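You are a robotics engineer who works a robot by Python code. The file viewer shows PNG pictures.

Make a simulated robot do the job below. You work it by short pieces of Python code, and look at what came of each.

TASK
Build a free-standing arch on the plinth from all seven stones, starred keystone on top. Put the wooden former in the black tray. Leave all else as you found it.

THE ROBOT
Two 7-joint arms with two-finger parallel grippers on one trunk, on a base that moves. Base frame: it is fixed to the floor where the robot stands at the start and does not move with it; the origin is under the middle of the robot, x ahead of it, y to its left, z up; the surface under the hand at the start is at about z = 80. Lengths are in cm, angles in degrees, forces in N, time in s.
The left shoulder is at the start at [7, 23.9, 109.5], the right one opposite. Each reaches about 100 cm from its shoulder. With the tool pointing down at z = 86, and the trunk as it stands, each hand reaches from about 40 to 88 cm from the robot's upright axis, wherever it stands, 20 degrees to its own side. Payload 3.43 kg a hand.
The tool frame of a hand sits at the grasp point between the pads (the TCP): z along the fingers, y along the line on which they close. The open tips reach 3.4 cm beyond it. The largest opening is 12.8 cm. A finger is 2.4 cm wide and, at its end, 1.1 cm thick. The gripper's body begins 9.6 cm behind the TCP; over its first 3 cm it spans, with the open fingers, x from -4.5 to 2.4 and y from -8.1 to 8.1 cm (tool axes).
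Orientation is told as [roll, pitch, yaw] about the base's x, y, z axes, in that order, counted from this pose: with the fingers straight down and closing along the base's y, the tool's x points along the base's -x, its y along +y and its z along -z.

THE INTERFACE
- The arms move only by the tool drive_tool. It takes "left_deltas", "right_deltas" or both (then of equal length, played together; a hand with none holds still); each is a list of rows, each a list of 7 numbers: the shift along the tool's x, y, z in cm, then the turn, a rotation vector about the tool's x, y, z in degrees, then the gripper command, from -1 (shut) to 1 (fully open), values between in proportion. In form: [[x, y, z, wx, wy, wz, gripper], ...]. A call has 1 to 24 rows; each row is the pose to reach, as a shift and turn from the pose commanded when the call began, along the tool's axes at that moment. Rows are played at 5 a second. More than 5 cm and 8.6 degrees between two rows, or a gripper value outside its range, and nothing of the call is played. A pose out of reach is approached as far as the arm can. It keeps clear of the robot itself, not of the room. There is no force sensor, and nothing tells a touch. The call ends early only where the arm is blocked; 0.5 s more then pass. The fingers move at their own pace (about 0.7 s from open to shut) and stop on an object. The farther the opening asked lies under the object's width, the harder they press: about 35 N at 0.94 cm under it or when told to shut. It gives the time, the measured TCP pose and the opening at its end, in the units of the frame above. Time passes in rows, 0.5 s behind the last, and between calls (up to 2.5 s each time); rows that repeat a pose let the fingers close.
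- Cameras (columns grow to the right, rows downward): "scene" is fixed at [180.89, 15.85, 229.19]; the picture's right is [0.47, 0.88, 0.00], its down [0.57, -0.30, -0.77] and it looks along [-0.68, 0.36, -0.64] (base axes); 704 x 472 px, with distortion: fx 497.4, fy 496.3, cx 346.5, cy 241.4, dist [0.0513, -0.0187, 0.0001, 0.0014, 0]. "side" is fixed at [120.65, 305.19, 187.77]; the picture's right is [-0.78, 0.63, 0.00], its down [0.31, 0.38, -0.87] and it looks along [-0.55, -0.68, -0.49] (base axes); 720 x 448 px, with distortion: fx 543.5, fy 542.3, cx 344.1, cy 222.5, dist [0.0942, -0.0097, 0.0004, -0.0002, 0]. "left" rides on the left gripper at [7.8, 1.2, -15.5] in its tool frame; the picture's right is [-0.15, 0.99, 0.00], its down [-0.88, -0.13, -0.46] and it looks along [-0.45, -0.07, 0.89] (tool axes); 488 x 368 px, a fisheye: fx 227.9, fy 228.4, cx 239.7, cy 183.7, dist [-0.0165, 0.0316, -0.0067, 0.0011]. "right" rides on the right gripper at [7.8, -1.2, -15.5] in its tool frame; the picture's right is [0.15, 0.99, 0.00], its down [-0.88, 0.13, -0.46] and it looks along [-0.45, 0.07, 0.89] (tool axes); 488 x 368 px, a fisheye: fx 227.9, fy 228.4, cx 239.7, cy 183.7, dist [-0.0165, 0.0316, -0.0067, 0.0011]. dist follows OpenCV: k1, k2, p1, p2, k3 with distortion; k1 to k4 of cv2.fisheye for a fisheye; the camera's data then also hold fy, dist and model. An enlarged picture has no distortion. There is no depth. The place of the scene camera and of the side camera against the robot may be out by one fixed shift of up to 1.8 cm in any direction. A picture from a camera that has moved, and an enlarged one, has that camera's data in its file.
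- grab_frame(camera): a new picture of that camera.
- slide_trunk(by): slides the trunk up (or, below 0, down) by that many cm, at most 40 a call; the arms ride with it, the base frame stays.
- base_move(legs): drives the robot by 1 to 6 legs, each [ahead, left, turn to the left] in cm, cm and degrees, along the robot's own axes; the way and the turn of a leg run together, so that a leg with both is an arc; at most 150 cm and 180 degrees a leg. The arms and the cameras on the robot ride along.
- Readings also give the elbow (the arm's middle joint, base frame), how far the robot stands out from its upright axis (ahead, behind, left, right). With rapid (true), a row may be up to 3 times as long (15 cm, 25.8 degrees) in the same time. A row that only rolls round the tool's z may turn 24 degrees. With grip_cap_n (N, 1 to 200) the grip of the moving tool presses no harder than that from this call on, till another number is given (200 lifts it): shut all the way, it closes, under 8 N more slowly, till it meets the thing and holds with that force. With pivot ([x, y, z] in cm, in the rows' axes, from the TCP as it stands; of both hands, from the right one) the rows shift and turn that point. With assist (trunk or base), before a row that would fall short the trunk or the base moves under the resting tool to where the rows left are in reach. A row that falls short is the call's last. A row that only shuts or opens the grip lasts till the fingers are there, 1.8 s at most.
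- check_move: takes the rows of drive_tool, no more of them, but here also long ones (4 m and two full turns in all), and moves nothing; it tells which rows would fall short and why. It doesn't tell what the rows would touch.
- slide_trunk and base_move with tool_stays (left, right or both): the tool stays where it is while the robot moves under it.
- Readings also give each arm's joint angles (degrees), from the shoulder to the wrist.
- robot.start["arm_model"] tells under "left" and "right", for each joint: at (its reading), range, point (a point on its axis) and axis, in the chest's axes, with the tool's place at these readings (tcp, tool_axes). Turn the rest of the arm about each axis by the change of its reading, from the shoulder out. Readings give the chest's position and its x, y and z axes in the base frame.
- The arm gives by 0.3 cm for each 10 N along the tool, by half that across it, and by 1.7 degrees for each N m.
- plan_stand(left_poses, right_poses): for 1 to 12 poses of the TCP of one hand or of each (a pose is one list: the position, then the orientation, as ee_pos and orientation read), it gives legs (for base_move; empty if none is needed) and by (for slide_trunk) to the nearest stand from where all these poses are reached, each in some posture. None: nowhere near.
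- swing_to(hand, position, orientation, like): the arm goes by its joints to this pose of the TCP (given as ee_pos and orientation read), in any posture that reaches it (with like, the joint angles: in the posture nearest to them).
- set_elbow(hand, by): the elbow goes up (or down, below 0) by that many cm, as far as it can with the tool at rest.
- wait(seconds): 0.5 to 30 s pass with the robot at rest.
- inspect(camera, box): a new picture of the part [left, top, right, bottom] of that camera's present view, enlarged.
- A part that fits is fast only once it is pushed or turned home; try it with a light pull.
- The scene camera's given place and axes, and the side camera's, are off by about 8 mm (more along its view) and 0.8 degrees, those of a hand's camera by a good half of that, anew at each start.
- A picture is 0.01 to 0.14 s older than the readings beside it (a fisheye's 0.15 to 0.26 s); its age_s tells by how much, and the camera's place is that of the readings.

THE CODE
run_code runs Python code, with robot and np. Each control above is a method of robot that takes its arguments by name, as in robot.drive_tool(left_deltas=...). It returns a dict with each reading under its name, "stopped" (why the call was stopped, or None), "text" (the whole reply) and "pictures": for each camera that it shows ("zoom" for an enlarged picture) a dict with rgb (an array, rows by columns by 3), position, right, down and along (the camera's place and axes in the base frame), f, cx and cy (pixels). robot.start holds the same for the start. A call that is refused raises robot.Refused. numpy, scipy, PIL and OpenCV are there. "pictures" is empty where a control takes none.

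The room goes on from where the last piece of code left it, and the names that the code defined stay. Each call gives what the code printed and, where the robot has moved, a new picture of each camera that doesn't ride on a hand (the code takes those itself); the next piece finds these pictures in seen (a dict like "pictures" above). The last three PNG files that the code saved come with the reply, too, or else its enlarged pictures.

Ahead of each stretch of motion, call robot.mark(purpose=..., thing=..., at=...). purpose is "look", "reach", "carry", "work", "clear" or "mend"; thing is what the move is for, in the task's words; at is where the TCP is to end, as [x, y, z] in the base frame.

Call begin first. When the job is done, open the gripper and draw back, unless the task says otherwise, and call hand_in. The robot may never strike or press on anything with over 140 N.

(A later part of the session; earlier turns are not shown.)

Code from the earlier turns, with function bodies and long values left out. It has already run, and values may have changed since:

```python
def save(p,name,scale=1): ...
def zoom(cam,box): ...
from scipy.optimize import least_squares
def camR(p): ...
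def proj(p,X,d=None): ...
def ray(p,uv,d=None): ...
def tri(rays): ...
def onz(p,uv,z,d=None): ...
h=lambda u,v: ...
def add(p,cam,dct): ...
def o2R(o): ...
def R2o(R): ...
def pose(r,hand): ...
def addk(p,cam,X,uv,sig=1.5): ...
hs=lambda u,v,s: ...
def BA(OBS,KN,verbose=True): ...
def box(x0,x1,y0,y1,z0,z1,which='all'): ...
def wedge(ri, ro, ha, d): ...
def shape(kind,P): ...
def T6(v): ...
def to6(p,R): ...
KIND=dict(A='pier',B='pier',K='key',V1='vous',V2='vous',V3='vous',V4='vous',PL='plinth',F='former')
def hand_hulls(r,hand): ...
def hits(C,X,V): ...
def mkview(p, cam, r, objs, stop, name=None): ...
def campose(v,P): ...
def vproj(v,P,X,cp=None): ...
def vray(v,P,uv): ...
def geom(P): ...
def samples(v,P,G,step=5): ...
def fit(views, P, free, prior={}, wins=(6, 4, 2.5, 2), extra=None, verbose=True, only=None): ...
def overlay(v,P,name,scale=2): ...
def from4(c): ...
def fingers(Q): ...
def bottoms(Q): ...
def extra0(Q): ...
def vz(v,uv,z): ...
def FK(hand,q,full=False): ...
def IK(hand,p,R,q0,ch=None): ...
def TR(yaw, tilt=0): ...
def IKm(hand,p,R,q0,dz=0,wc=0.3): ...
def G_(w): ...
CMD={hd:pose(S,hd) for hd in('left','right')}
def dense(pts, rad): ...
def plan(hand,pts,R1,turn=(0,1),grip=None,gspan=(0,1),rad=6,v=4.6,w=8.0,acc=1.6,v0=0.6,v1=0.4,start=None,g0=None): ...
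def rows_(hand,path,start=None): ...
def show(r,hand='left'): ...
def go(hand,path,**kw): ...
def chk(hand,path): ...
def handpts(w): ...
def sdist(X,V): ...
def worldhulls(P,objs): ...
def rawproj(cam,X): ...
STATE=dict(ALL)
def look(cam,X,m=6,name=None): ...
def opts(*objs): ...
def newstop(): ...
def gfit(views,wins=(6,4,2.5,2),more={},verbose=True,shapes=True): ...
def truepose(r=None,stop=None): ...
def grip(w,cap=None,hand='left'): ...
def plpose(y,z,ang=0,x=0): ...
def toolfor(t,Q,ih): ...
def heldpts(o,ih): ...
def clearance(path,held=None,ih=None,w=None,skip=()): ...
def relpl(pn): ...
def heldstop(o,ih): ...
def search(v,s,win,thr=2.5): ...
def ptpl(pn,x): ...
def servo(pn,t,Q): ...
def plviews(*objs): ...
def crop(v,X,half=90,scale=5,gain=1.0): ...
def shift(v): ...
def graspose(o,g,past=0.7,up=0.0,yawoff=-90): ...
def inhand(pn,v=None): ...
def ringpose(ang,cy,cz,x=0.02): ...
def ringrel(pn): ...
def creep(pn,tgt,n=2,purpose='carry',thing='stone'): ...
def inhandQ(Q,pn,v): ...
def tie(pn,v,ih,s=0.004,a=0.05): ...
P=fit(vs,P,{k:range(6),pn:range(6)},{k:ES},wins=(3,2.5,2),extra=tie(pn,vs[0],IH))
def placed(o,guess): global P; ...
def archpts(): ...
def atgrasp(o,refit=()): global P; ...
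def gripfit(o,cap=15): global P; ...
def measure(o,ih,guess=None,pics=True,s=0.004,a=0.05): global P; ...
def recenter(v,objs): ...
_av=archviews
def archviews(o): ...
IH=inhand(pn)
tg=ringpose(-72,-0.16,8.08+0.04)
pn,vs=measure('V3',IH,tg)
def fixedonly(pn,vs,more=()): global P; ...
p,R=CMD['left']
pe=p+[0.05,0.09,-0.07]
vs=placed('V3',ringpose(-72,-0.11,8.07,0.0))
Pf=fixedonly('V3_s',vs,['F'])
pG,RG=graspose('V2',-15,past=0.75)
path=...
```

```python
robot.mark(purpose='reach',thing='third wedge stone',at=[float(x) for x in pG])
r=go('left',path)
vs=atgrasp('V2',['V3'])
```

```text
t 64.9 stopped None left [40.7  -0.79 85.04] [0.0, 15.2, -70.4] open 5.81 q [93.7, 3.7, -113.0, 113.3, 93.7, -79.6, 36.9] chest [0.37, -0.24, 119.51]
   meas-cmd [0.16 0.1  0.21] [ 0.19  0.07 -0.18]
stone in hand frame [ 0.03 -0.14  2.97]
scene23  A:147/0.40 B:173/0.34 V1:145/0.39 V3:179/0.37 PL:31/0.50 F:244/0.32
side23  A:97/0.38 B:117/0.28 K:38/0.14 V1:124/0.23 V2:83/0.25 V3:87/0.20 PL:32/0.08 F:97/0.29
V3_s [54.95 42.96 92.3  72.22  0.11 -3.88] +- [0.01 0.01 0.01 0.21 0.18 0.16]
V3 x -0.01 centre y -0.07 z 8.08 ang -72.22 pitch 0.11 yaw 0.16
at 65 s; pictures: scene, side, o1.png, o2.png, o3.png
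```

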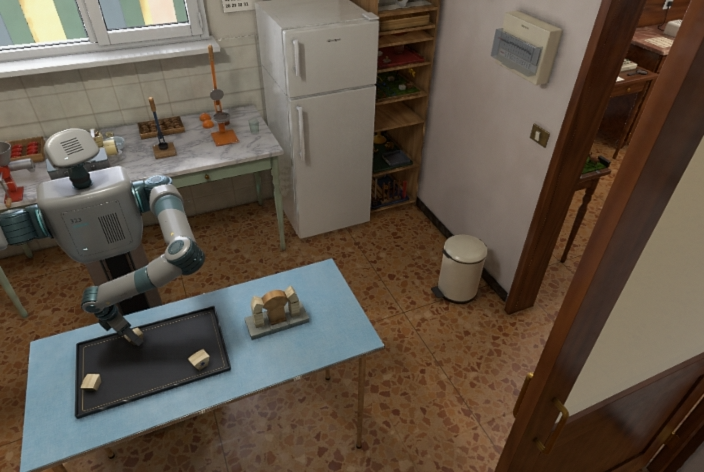

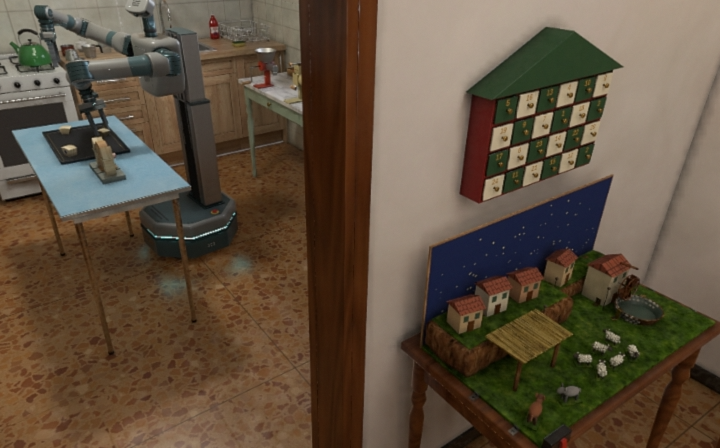

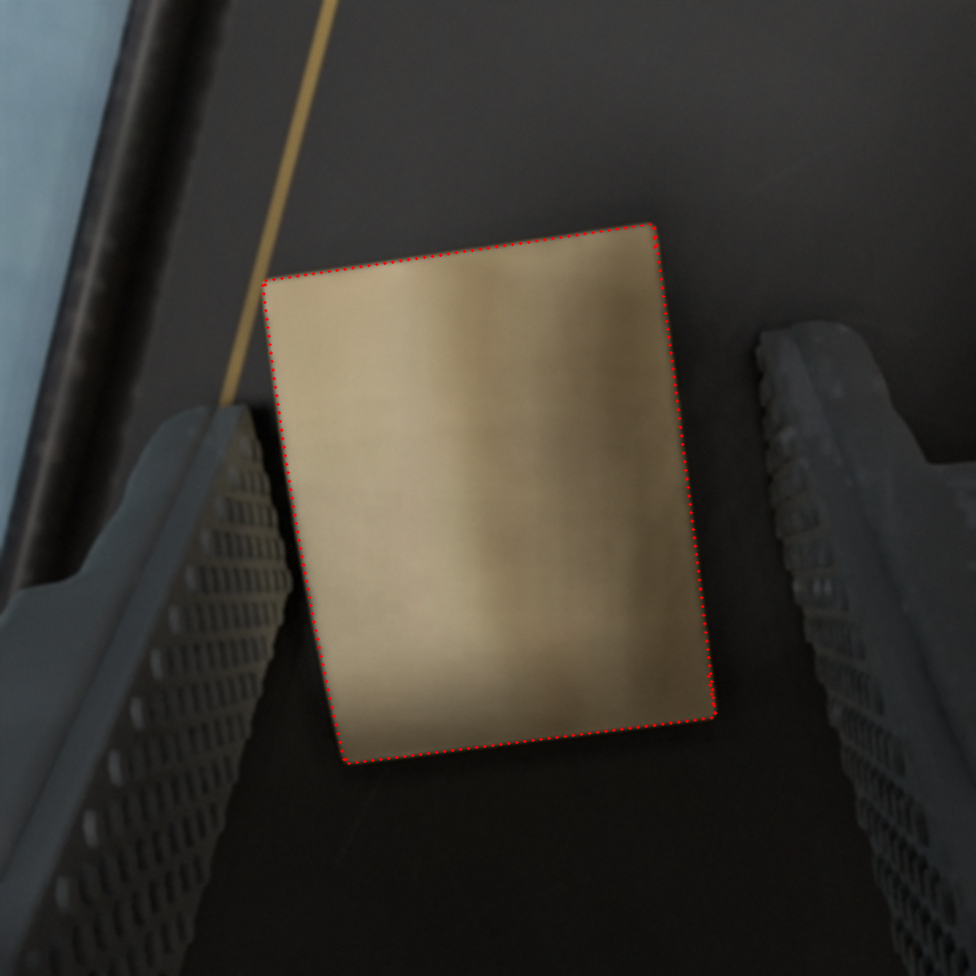

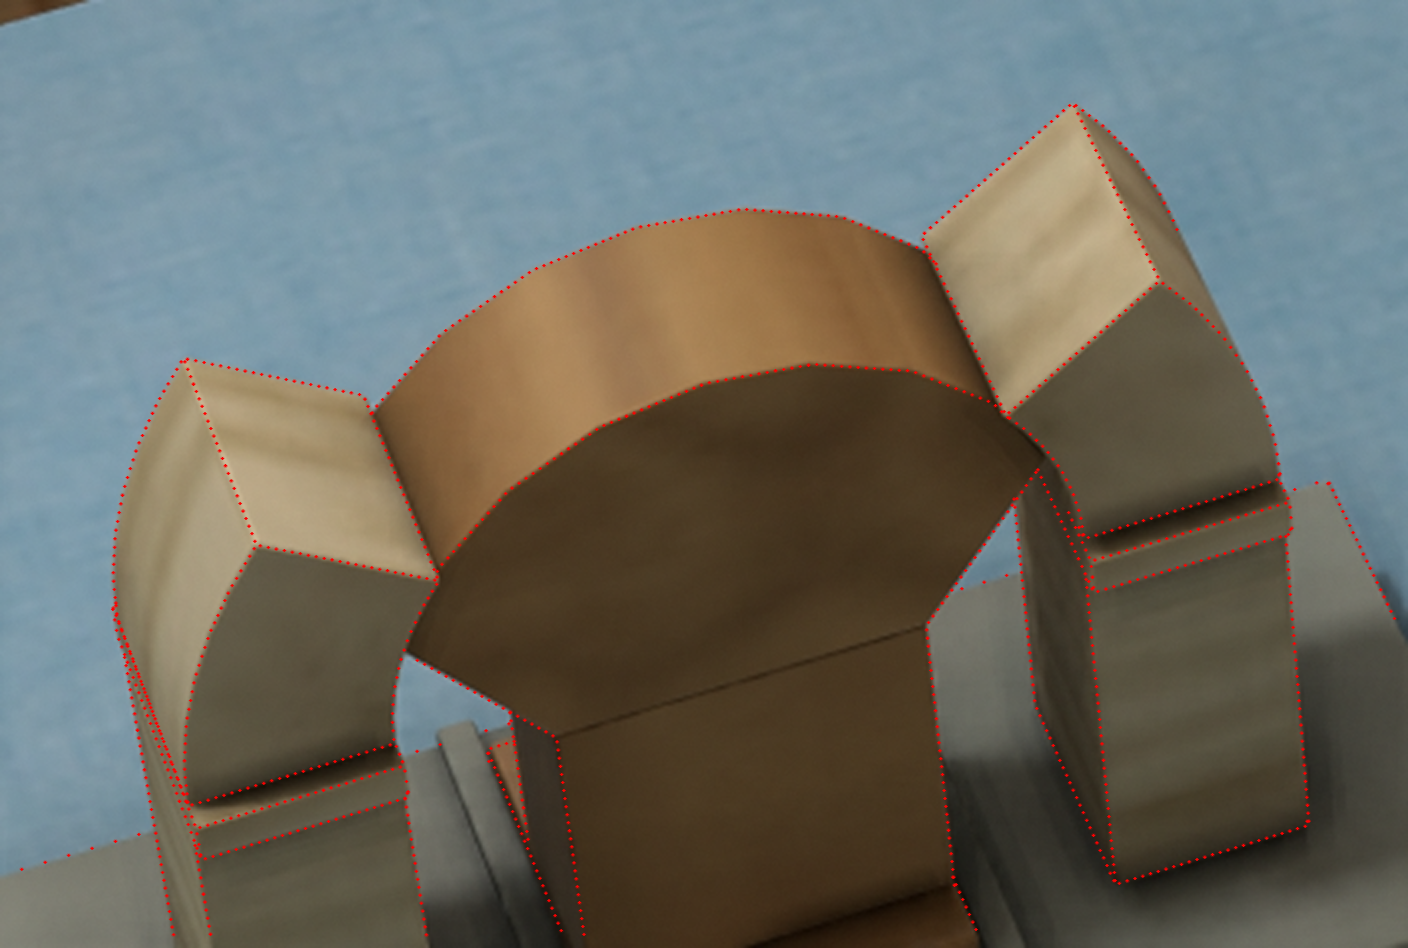

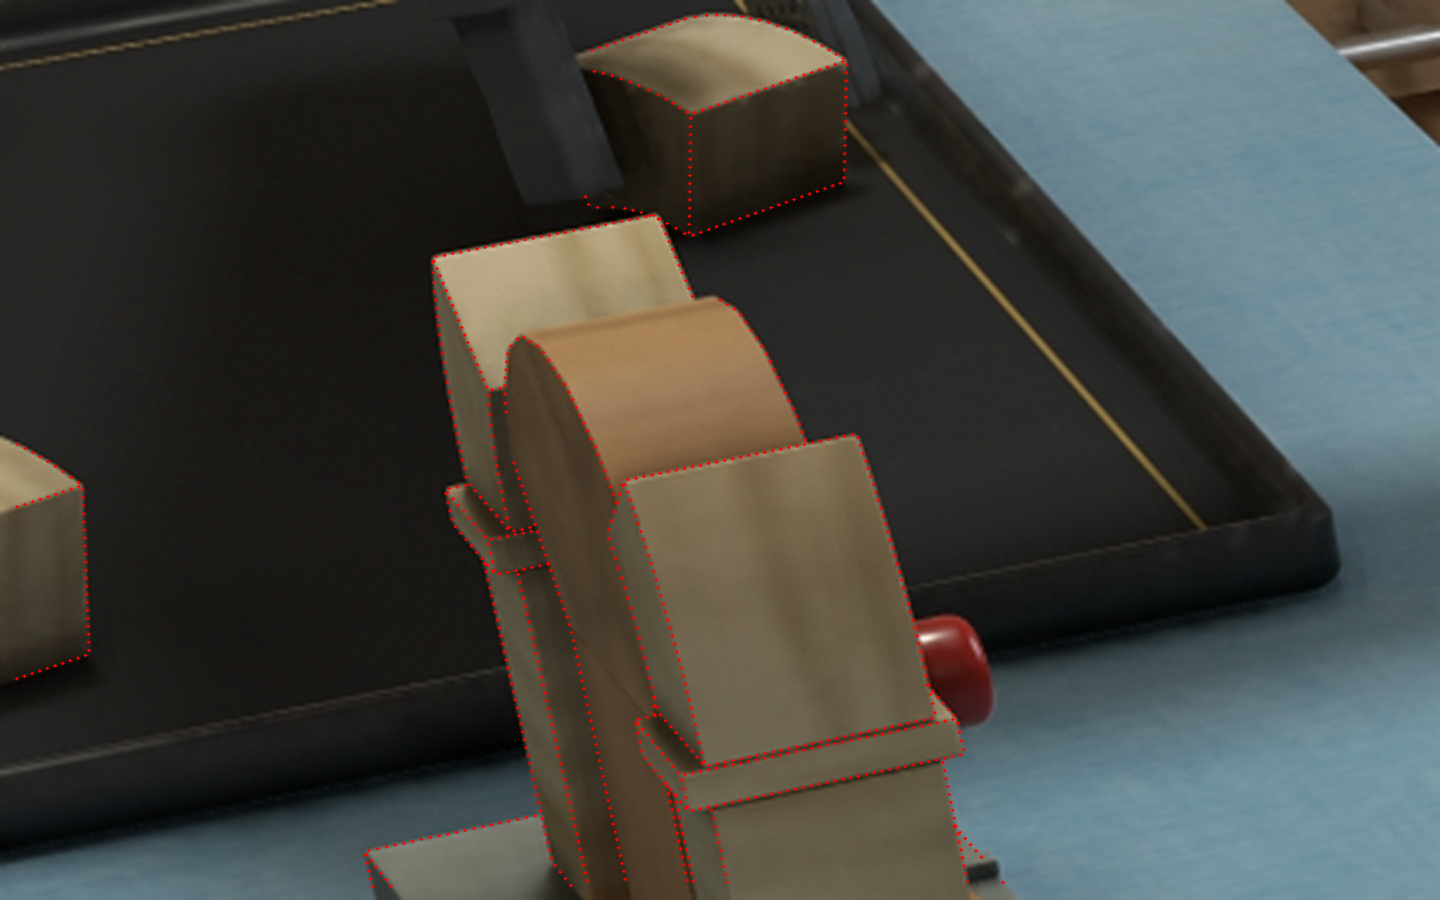

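```python
IH=gripfit('V2')
t,Q=ringpose(36,0.0-0.12,8.125+0.75);pT,RT=toolfor(t,Q,IH);print(pT,R2o(RT),RT[:,2],RT[:,0])
p0=CMD['left'][0]
path=plan('left',[p0+[0,0,6.5],[51,38,103.5],pT+[0,0,5.5],pT],RT,turn=(0.07,0.85),rad=[5,10,4],v=4.4,acc=1.0,v0=0.4,v1=0.2,w=8.2)
clearance(path,'V2',IH,w=4.2);chk('left',path)
```

```text
t 66.3 stopped None left [40.65 -0.79 85.02] [0.2, 15.0, -70.3] open 4.19 q [93.7, 3.7, -113.0, 113.5, 93.5, -79.5, 37.2] chest [0.36, -0.22, 119.51]
   meas-cmd [0.11 0.1  0.19] [ 0.07 -0.18 -0.13]
left24  V2:118/0.10
scene24  V2:51/0.23
side24  A:43/0.35 B:4/0.50 K:99/0.28 V1:66/0.17 V2:58/0.17 V3:61/0.18 V4:68/0.14 F:49/0.25
e_left_24 [ 0.03 -0.2  -0.11 -0.01  0.   -0.  ] +- [0.03 0.02 0.03 0.12 0.12 0.12]
V2_24 [40.45 -0.2  82.28 -0.23 -0.02 19.61] +- [0.03 0.02 0.02 0.3  0.35 0.17]
moved [ 0.14  0.05  0.01 -0.23 -0.02 -0.17] in hand [0.1  0.04 2.75] [164.67  -0.19  90.04]
[55.77 54.78 99.3 ] [  0.18 -20.67 -94.01] [-0.02 -0.35 -0.94] [ 0.07  0.93 -0.35]
21 rows V4:9.8/z81.1 V4:10.2/z83.0 V4:10.5/z85.6 V4:11.7/z87.8 V4:12.9/z89.0 K:13.7/z90.1 K:11.9/z91.3 K:10.3/z92.4 K:10.7/z93.6 A:11.4/z94.8 A:8.1/z96.0 V3:6.7/z97.1 V3:3.8/z98.0 V3:2.8/z98.6 F:4.1/z99.0 F:3.7/z99.3 F:3.9/z99.0 F:2.9/z97.3 F:1.6/z95.7 F:0.9/z94.6 F:0.5/z94.1
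21 rows: every row is in reach
at 66 s; pictures: scene, side, o1.png
```

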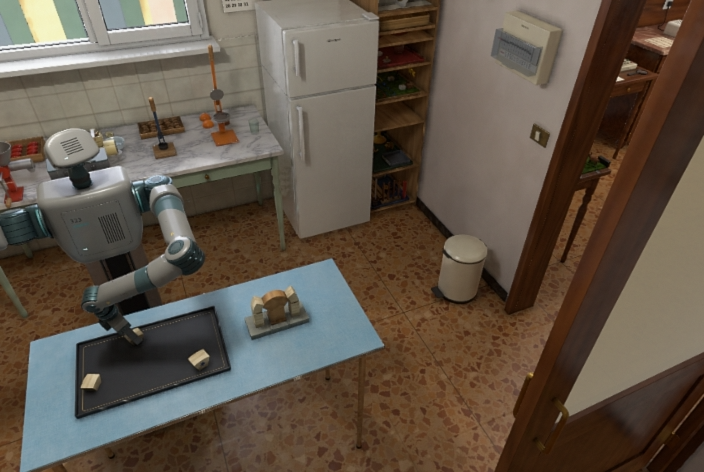

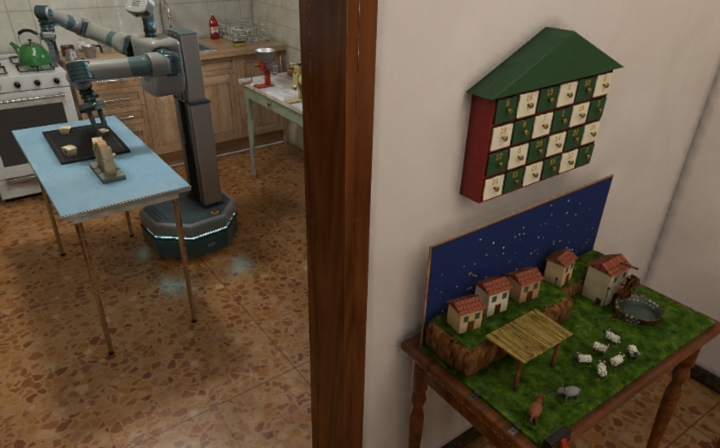

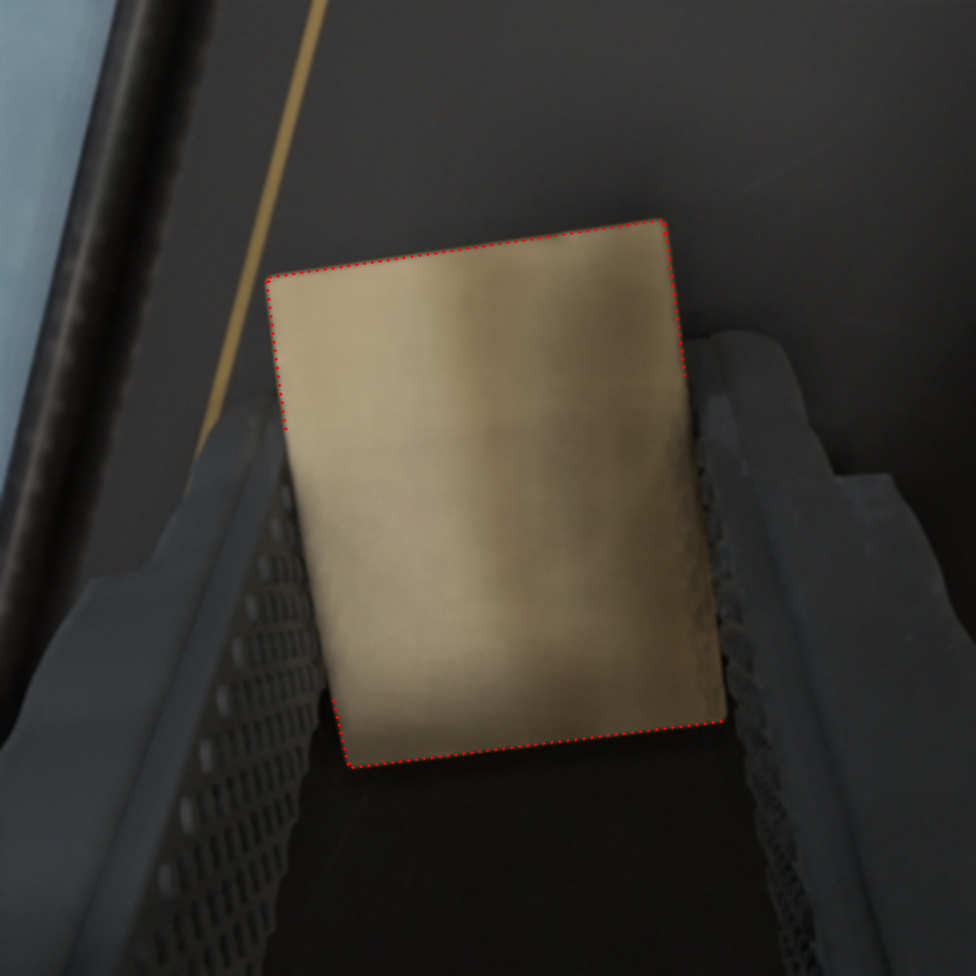

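```python
robot.mark(purpose='carry',thing='third wedge stone',at=[float(x) for x in pT])
r=go('left',path)
def archviews(o):
    X=np.r_[archpts(),opts(o)]
    vs=[look('left',opts(o),m=25),look('left',opts(o,'PL','F')),look('scene',X,m=3),look('side',X,m=3)]
    for v in vs[2:]: recenter(v,['A','B','PL'])
    return vs
pn,vs=measure('V2',IH,s=0.03,a=0.3);Pf=fixedonly(pn,vs)
```

```text
t 71.6 stopped None left [55.65 54.84 99.26] [0.2, -20.6, -94.0] open 4.19 q [101.4, 73.6, -102.0, 81.3, 113.8, -87.9, -87.1] chest [0.37, 0.02, 119.31]
   meas-cmd [-0.12  0.06 -0.04] [ 0.06 -0.03  0.02]
left25  A:1/0.07 B:10/0.70 V1:87/0.39 V2:135/0.26 V3:65/0.18 PL:32/0.39 F:34/0.43
left25  A:1/0.03 B:111/0.56 V1:84/0.38 V2:80/0.28 V3:6/0.26 PL:160/0.24 F:24/0.66
scene25  A:131/0.56 B:149/0.33 V1:79/0.27 V2:113/0.36 V3:160/0.37 PL:56/0.36 F:205/0.24
side25  A:97/0.34 B:116/0.33 K:38/0.15 V1:123/0.41 V2:86/0.50 V3:56/0.26 PL:32/0.11 F:59/0.40
e_left_25 [-0.07  0.25 -0.05  0.2  -0.12  0.12] +- [0.01 0.01 0.01 0.04 0.04 0.04]
V2_25 [ 55.71  54.14  96.65 -35.65  -0.16  -3.89] +- [0.01 0.01 0.01 0.19 0.19 0.15]
x -0.04 centre y 0.15 z 8.80 ang 35.65 pitch -0.16 yaw 0.16 | in hand [0.09 0.04 2.74] [164.71  -0.16  90.  ]
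fixed only: x -0.05 centre y 0.15 z 8.81 ang 35.58 pitch -0.14 yaw 0.34
at 72 s; pictures: scene, side, o1.png, o2.png, o3.png
```

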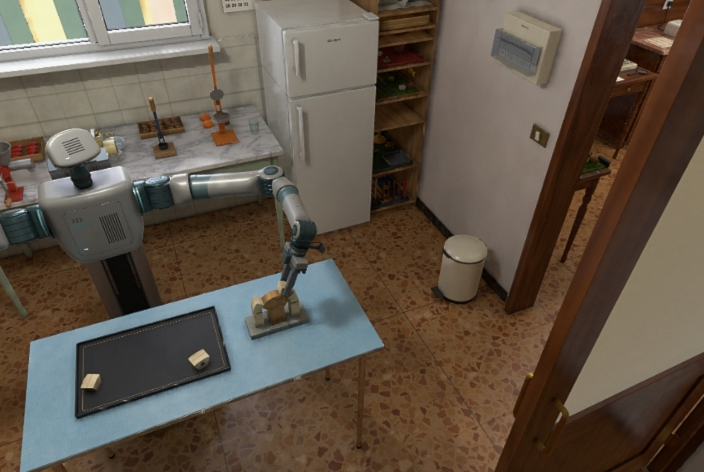

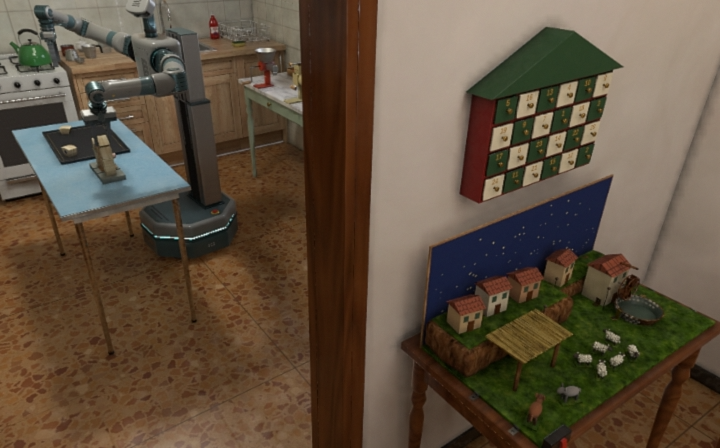

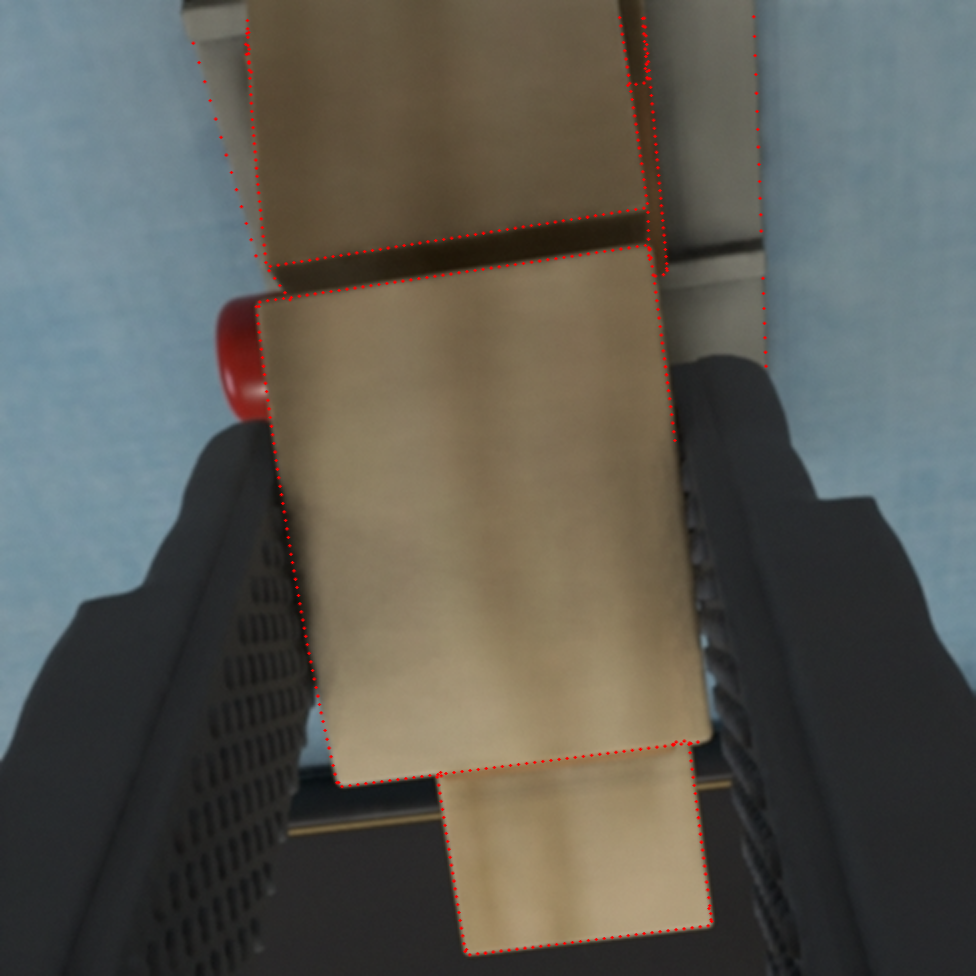

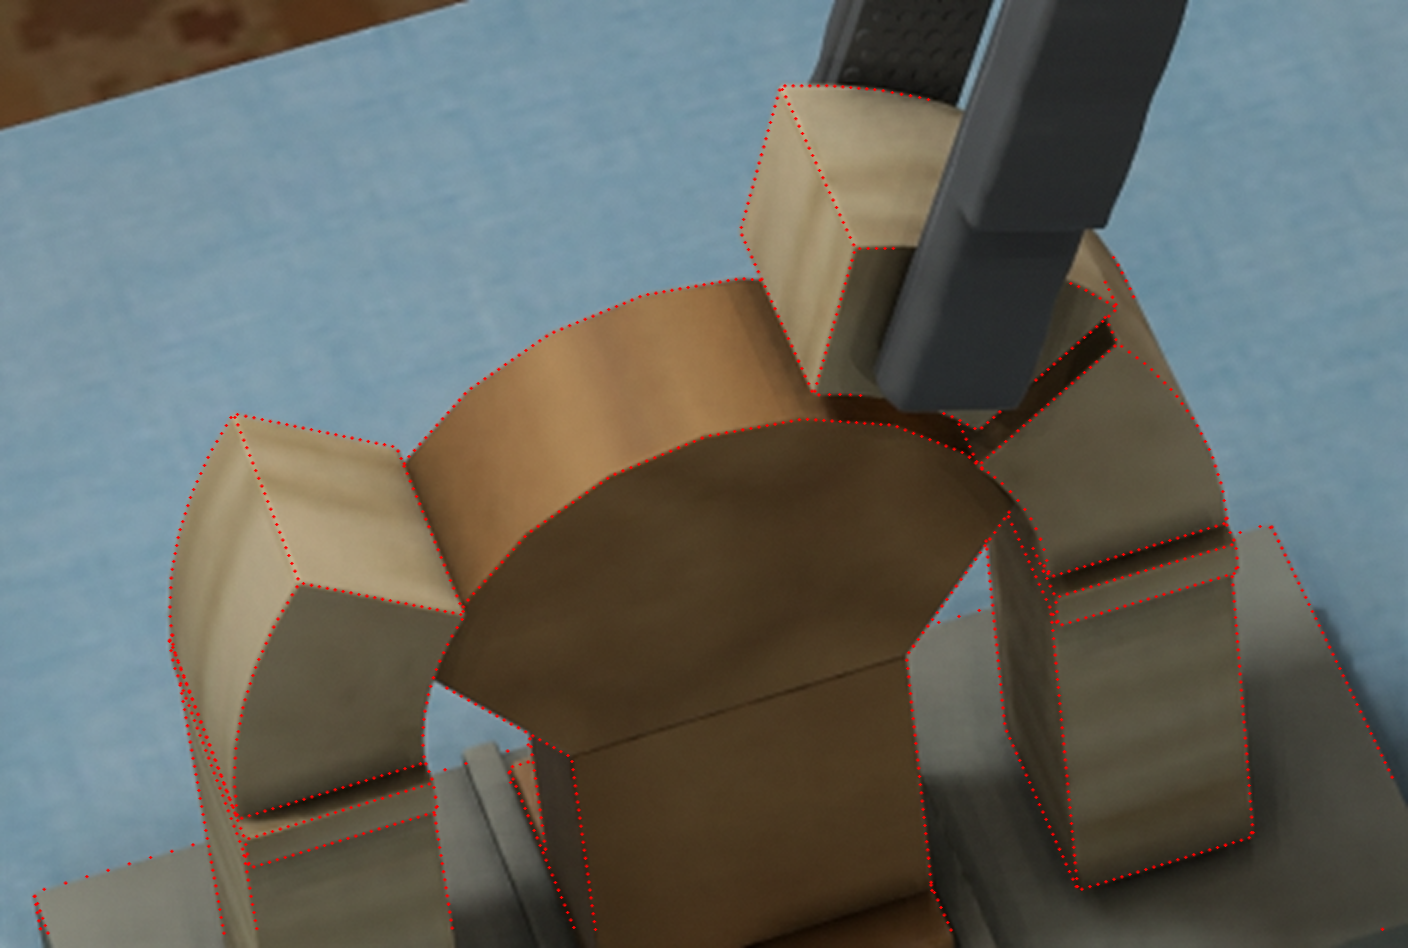

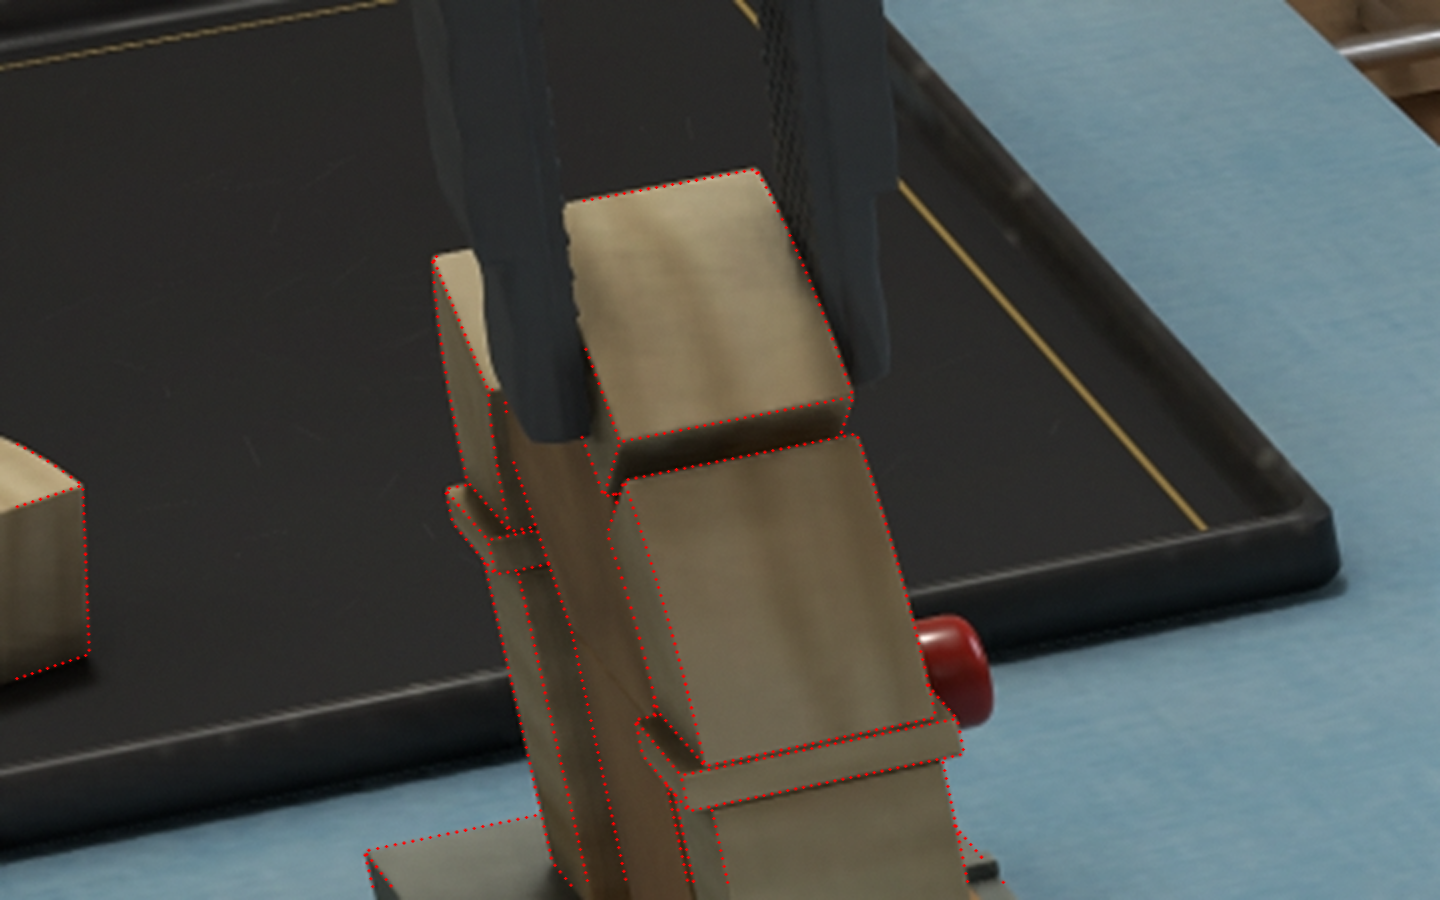

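```python
IH=inhand(pn);tg=ringpose(36,0.0,8.125+0.08,0.01)
r=creep(pn,tg,thing='third wedge stone')
pn,vs=measure('V2',IH,tg);Pf=fixedonly(pn,vs,['V1','F'])
```

```text
shift [ 0.05 -0.1  -0.63]
t 72.3 stopped None left [55.9  54.77 98.56] [-0.2, -21.1, -94.0] open 4.19 q [100.6, 73.2, -102.1, 80.8, 114.2, -87.4, -87.5] chest [0.37, 0.02, 119.31]
   meas-cmd [ 0.08  0.09 -0.11] [-0.07  0.2   0.03]
left26  A:4/0.15 B:12/0.77 V1:88/0.37 V2:118/0.16 V3:39/0.08 PL:29/0.42 F:35/0.54
left26  A:2/0.24 B:111/0.52 V1:84/0.32 V2:67/0.07 V3:8/0.17 PL:157/0.36 F:23/0.55
scene26  A:139/0.46 B:158/0.32 V1:69/0.41 V2:100/0.55 V3:168/0.35 PL:40/0.47 F:195/0.27
side26  A:97/0.31 B:116/0.32 K:37/0.15 V1:122/0.29 V2:69/0.85 V3:34/0.34 PL:32/0.11 F:55/0.37
e_left_26 [-0.1   0.09 -0.06  0.11  0.01  0.1 ] +- [0.01 0.01 0.01 0.04 0.04 0.03]
V2_26 [ 55.83  53.95  96.11 -36.21   0.18  -3.88] +- [0.01 0.01 0.01 0.06 0.06 0.06]
x 0.09 centre y -0.09 z 8.31 ang 36.21 pitch 0.18 yaw 0.16 | in hand [0.1  0.04 2.74] [164.71  -0.16  89.99]
fixed only: x 0.08 centre y -0.06 z 8.27 ang 36.11 pitch 0.17 yaw 0.30
   V1 x 0.01 centre y 0.04 z 8.07 ang 71.90 pitch 0.11 yaw 0.50
   F (array([ 0.02, -0.02, -0.03]), array([ 0.02, -0.22,  0.25]))
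at 72 s; pictures: scene, side, o1.png, o2.png, o3.png
```

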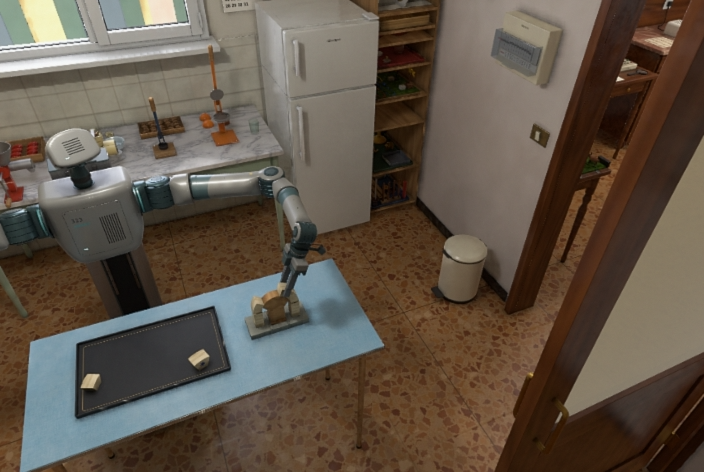

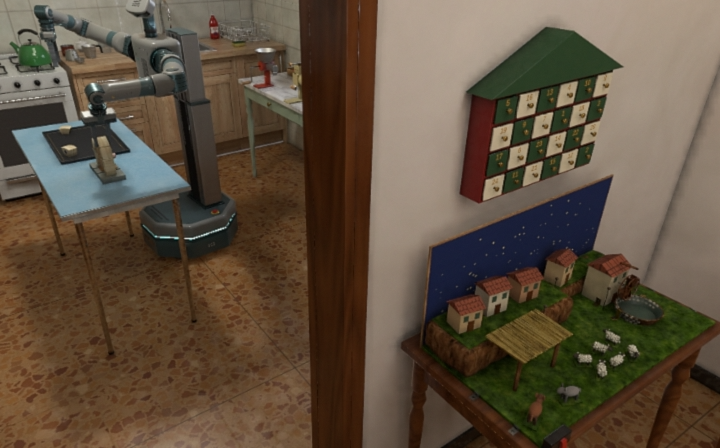

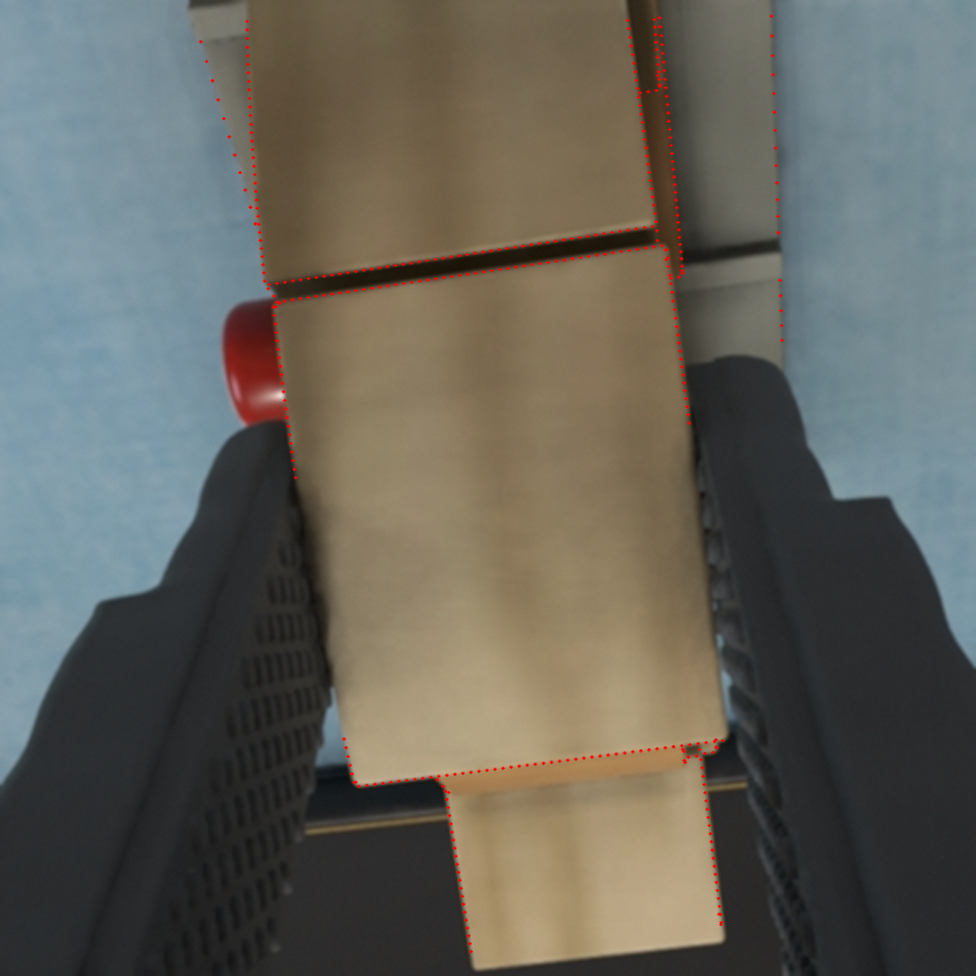

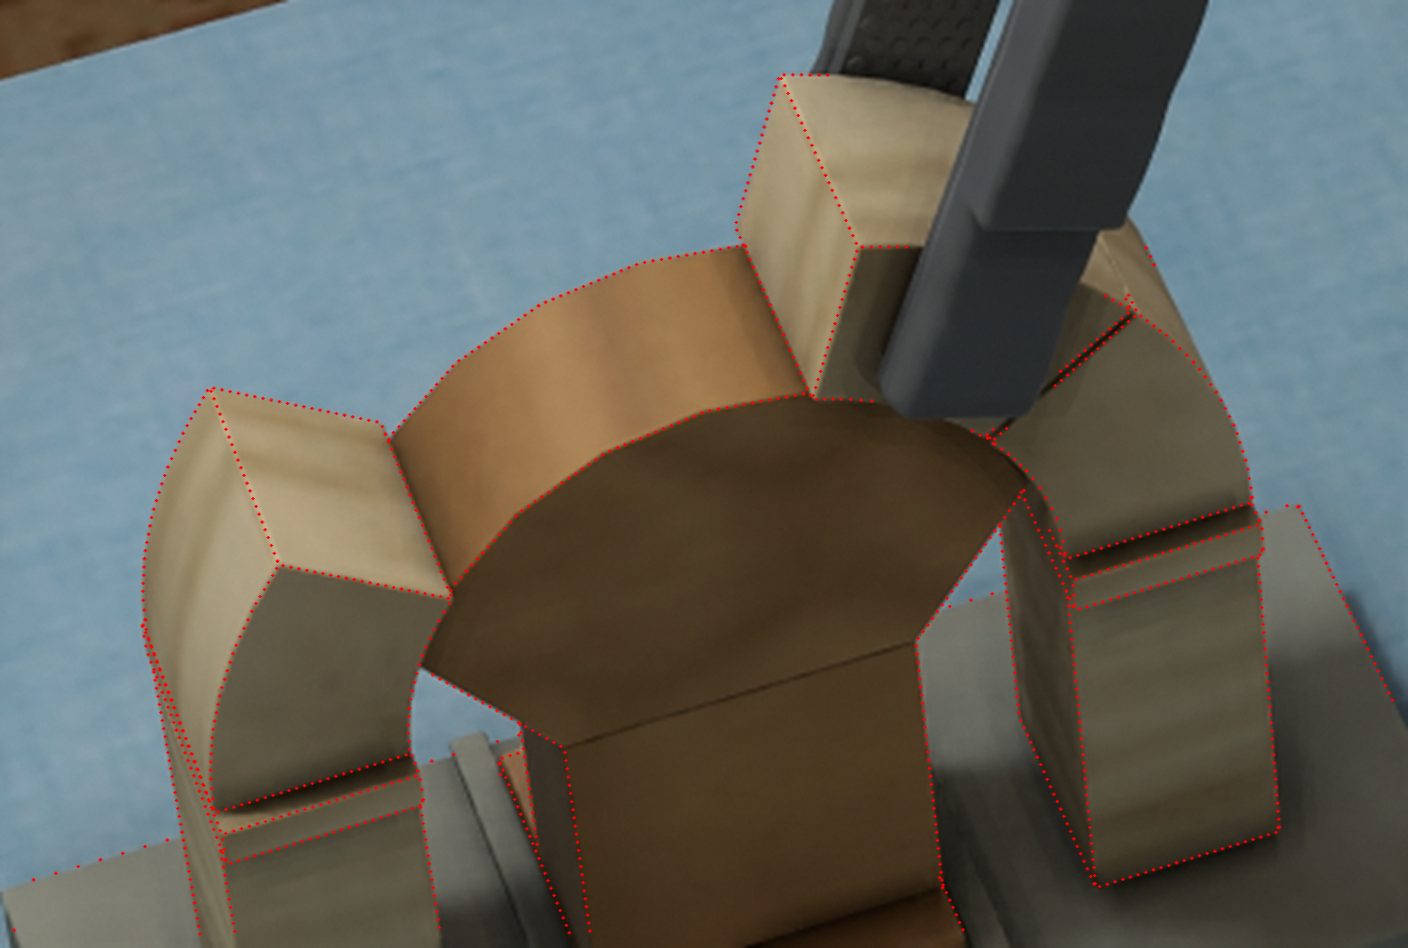

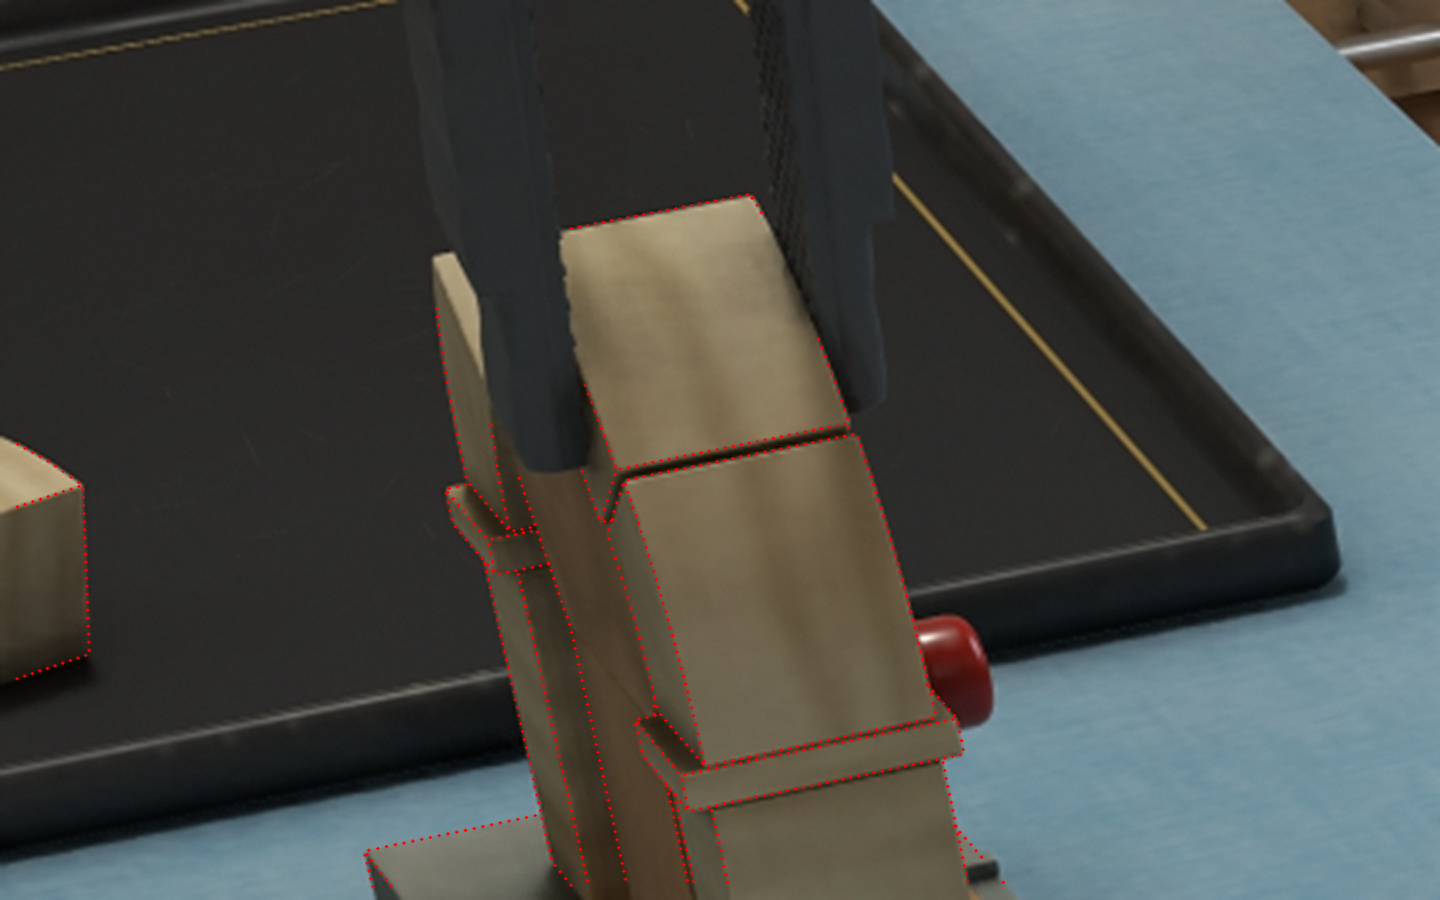

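```python
p,R=CMD['left'];pe=p+[-0.06,0.05,-0.10]
robot.mark(purpose='carry',thing='third wedge stone',at=[float(x) for x in pe])
r=go('left',[(pe,R,-1),(pe,R,-1),(pe,R,G_(5.8))])
vs=placed('V2',ringpose(35.5,0.0,8.12,0.02));Pf=fixedonly('V2_s',vs,['V1','F'])
pG,RG=graspose('V4',15,past=0.55);print(pG,R2o(RG))
path=plan('left',[pe-R[:,2]*5.5,[54,35,103.5],[53,0,95],pG+[0,0,7],pG],RG,turn=(0.09,0.85),grip=G_(5.5),gspan=(0.3,0.7),rad=[3.5,10,10,4],v=4.7,acc=1.2,v0=0.5,v1=0.2)
clearance(path);chk('left',path)
X=pG+handpts(5.5)@RG.T;X=X[X[:,2]<82];print(X)
```

```text
t 73.2 stopped None left [55.85 54.76 98.51] [-0.2, -21.1, -94.0] open 5.81 q [100.5, 73.3, -102.1, 80.8, 114.2, -87.4, -87.6] chest [0.35, 0.0, 119.31]
   meas-cmd [ 0.09  0.03 -0.06] [-0.07  0.2   0.03]
left27  A:5/0.57 B:11/0.74 K:3/1.04 V1:89/0.31 V2:174/0.31 V3:39/0.27 PL:38/0.50 F:38/0.43
left27  A:3/0.43 B:113/0.43 V1:79/0.30 V2:99/0.37 V3:9/0.14 PL:163/0.37 F:25/0.47
scene27  A:142/0.50 B:163/0.34 V1:51/0.32 V2:98/0.26 V3:168/0.37 PL:40/0.44 F:196/0.25
side27  A:96/0.29 B:116/0.32 K:37/0.15 V1:122/0.39 V2:117/0.17 V3:28/0.21 PL:32/0.11 F:54/0.46
e_left_27 [-0.04  0.16 -0.1   0.06 -0.13  0.02] +- [0.01 0.01 0.01 0.04 0.04 0.04]
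V2_s [ 55.76  54.02  95.94 -35.26  -0.29  -3.55] +- [0.01 0.01 0.01 0.2  0.2  0.15]
x 0.02 centre y 0.07 z 8.07 ang 35.26 pitch -0.29 yaw 0.49
fixed only: x 0.02 centre y 0.07 z 8.07 ang 35.34 pitch -0.26 yaw 0.48
   V1 x 0.00 centre y 0.04 z 8.07 ang 71.96 pitch 0.05 yaw 0.48
   F (array([ 0.02, -0.02, -0.03]), array([ 0.02, -0.21,  0.25]))
[ 53.76 -15.8   85.02] [ -0.   -15.   -27.98]
23 rows V2:0.8/z95.9 V2:0.8/z98.0 V2:1.9/z100.0 V2:3.2/z100.0 V3:4.3/z100.0 V3:4.0/z99.8 V3:7.2/z99.4 A:8.8/z98.7 A:11.6/z97.9 K:12.9/z96.8 K:11.1/z95.7 K:9.9/z94.7 K:9.3/z93.6 K:9.3/z92.6 K:9.3/z91.6 V4:8.2/z90.7 V4:6.8/z89.8 V4:5.6/z89.1 V4:3.7/z87.4 V4:1.3/z85.0 V4:0.7/z83.2 V4:0.7/z82.0 V4:0.7/z81.4
23 rows: every row is in reach
[[ 52.23 -18.09  81.42]
 [ 51.71 -19.06  81.42]
 [ 54.81 -13.24  81.42]
 [ 55.32 -12.26  81.42]]
at 73 s; pictures: scene, side, o1.png, o2.png
```

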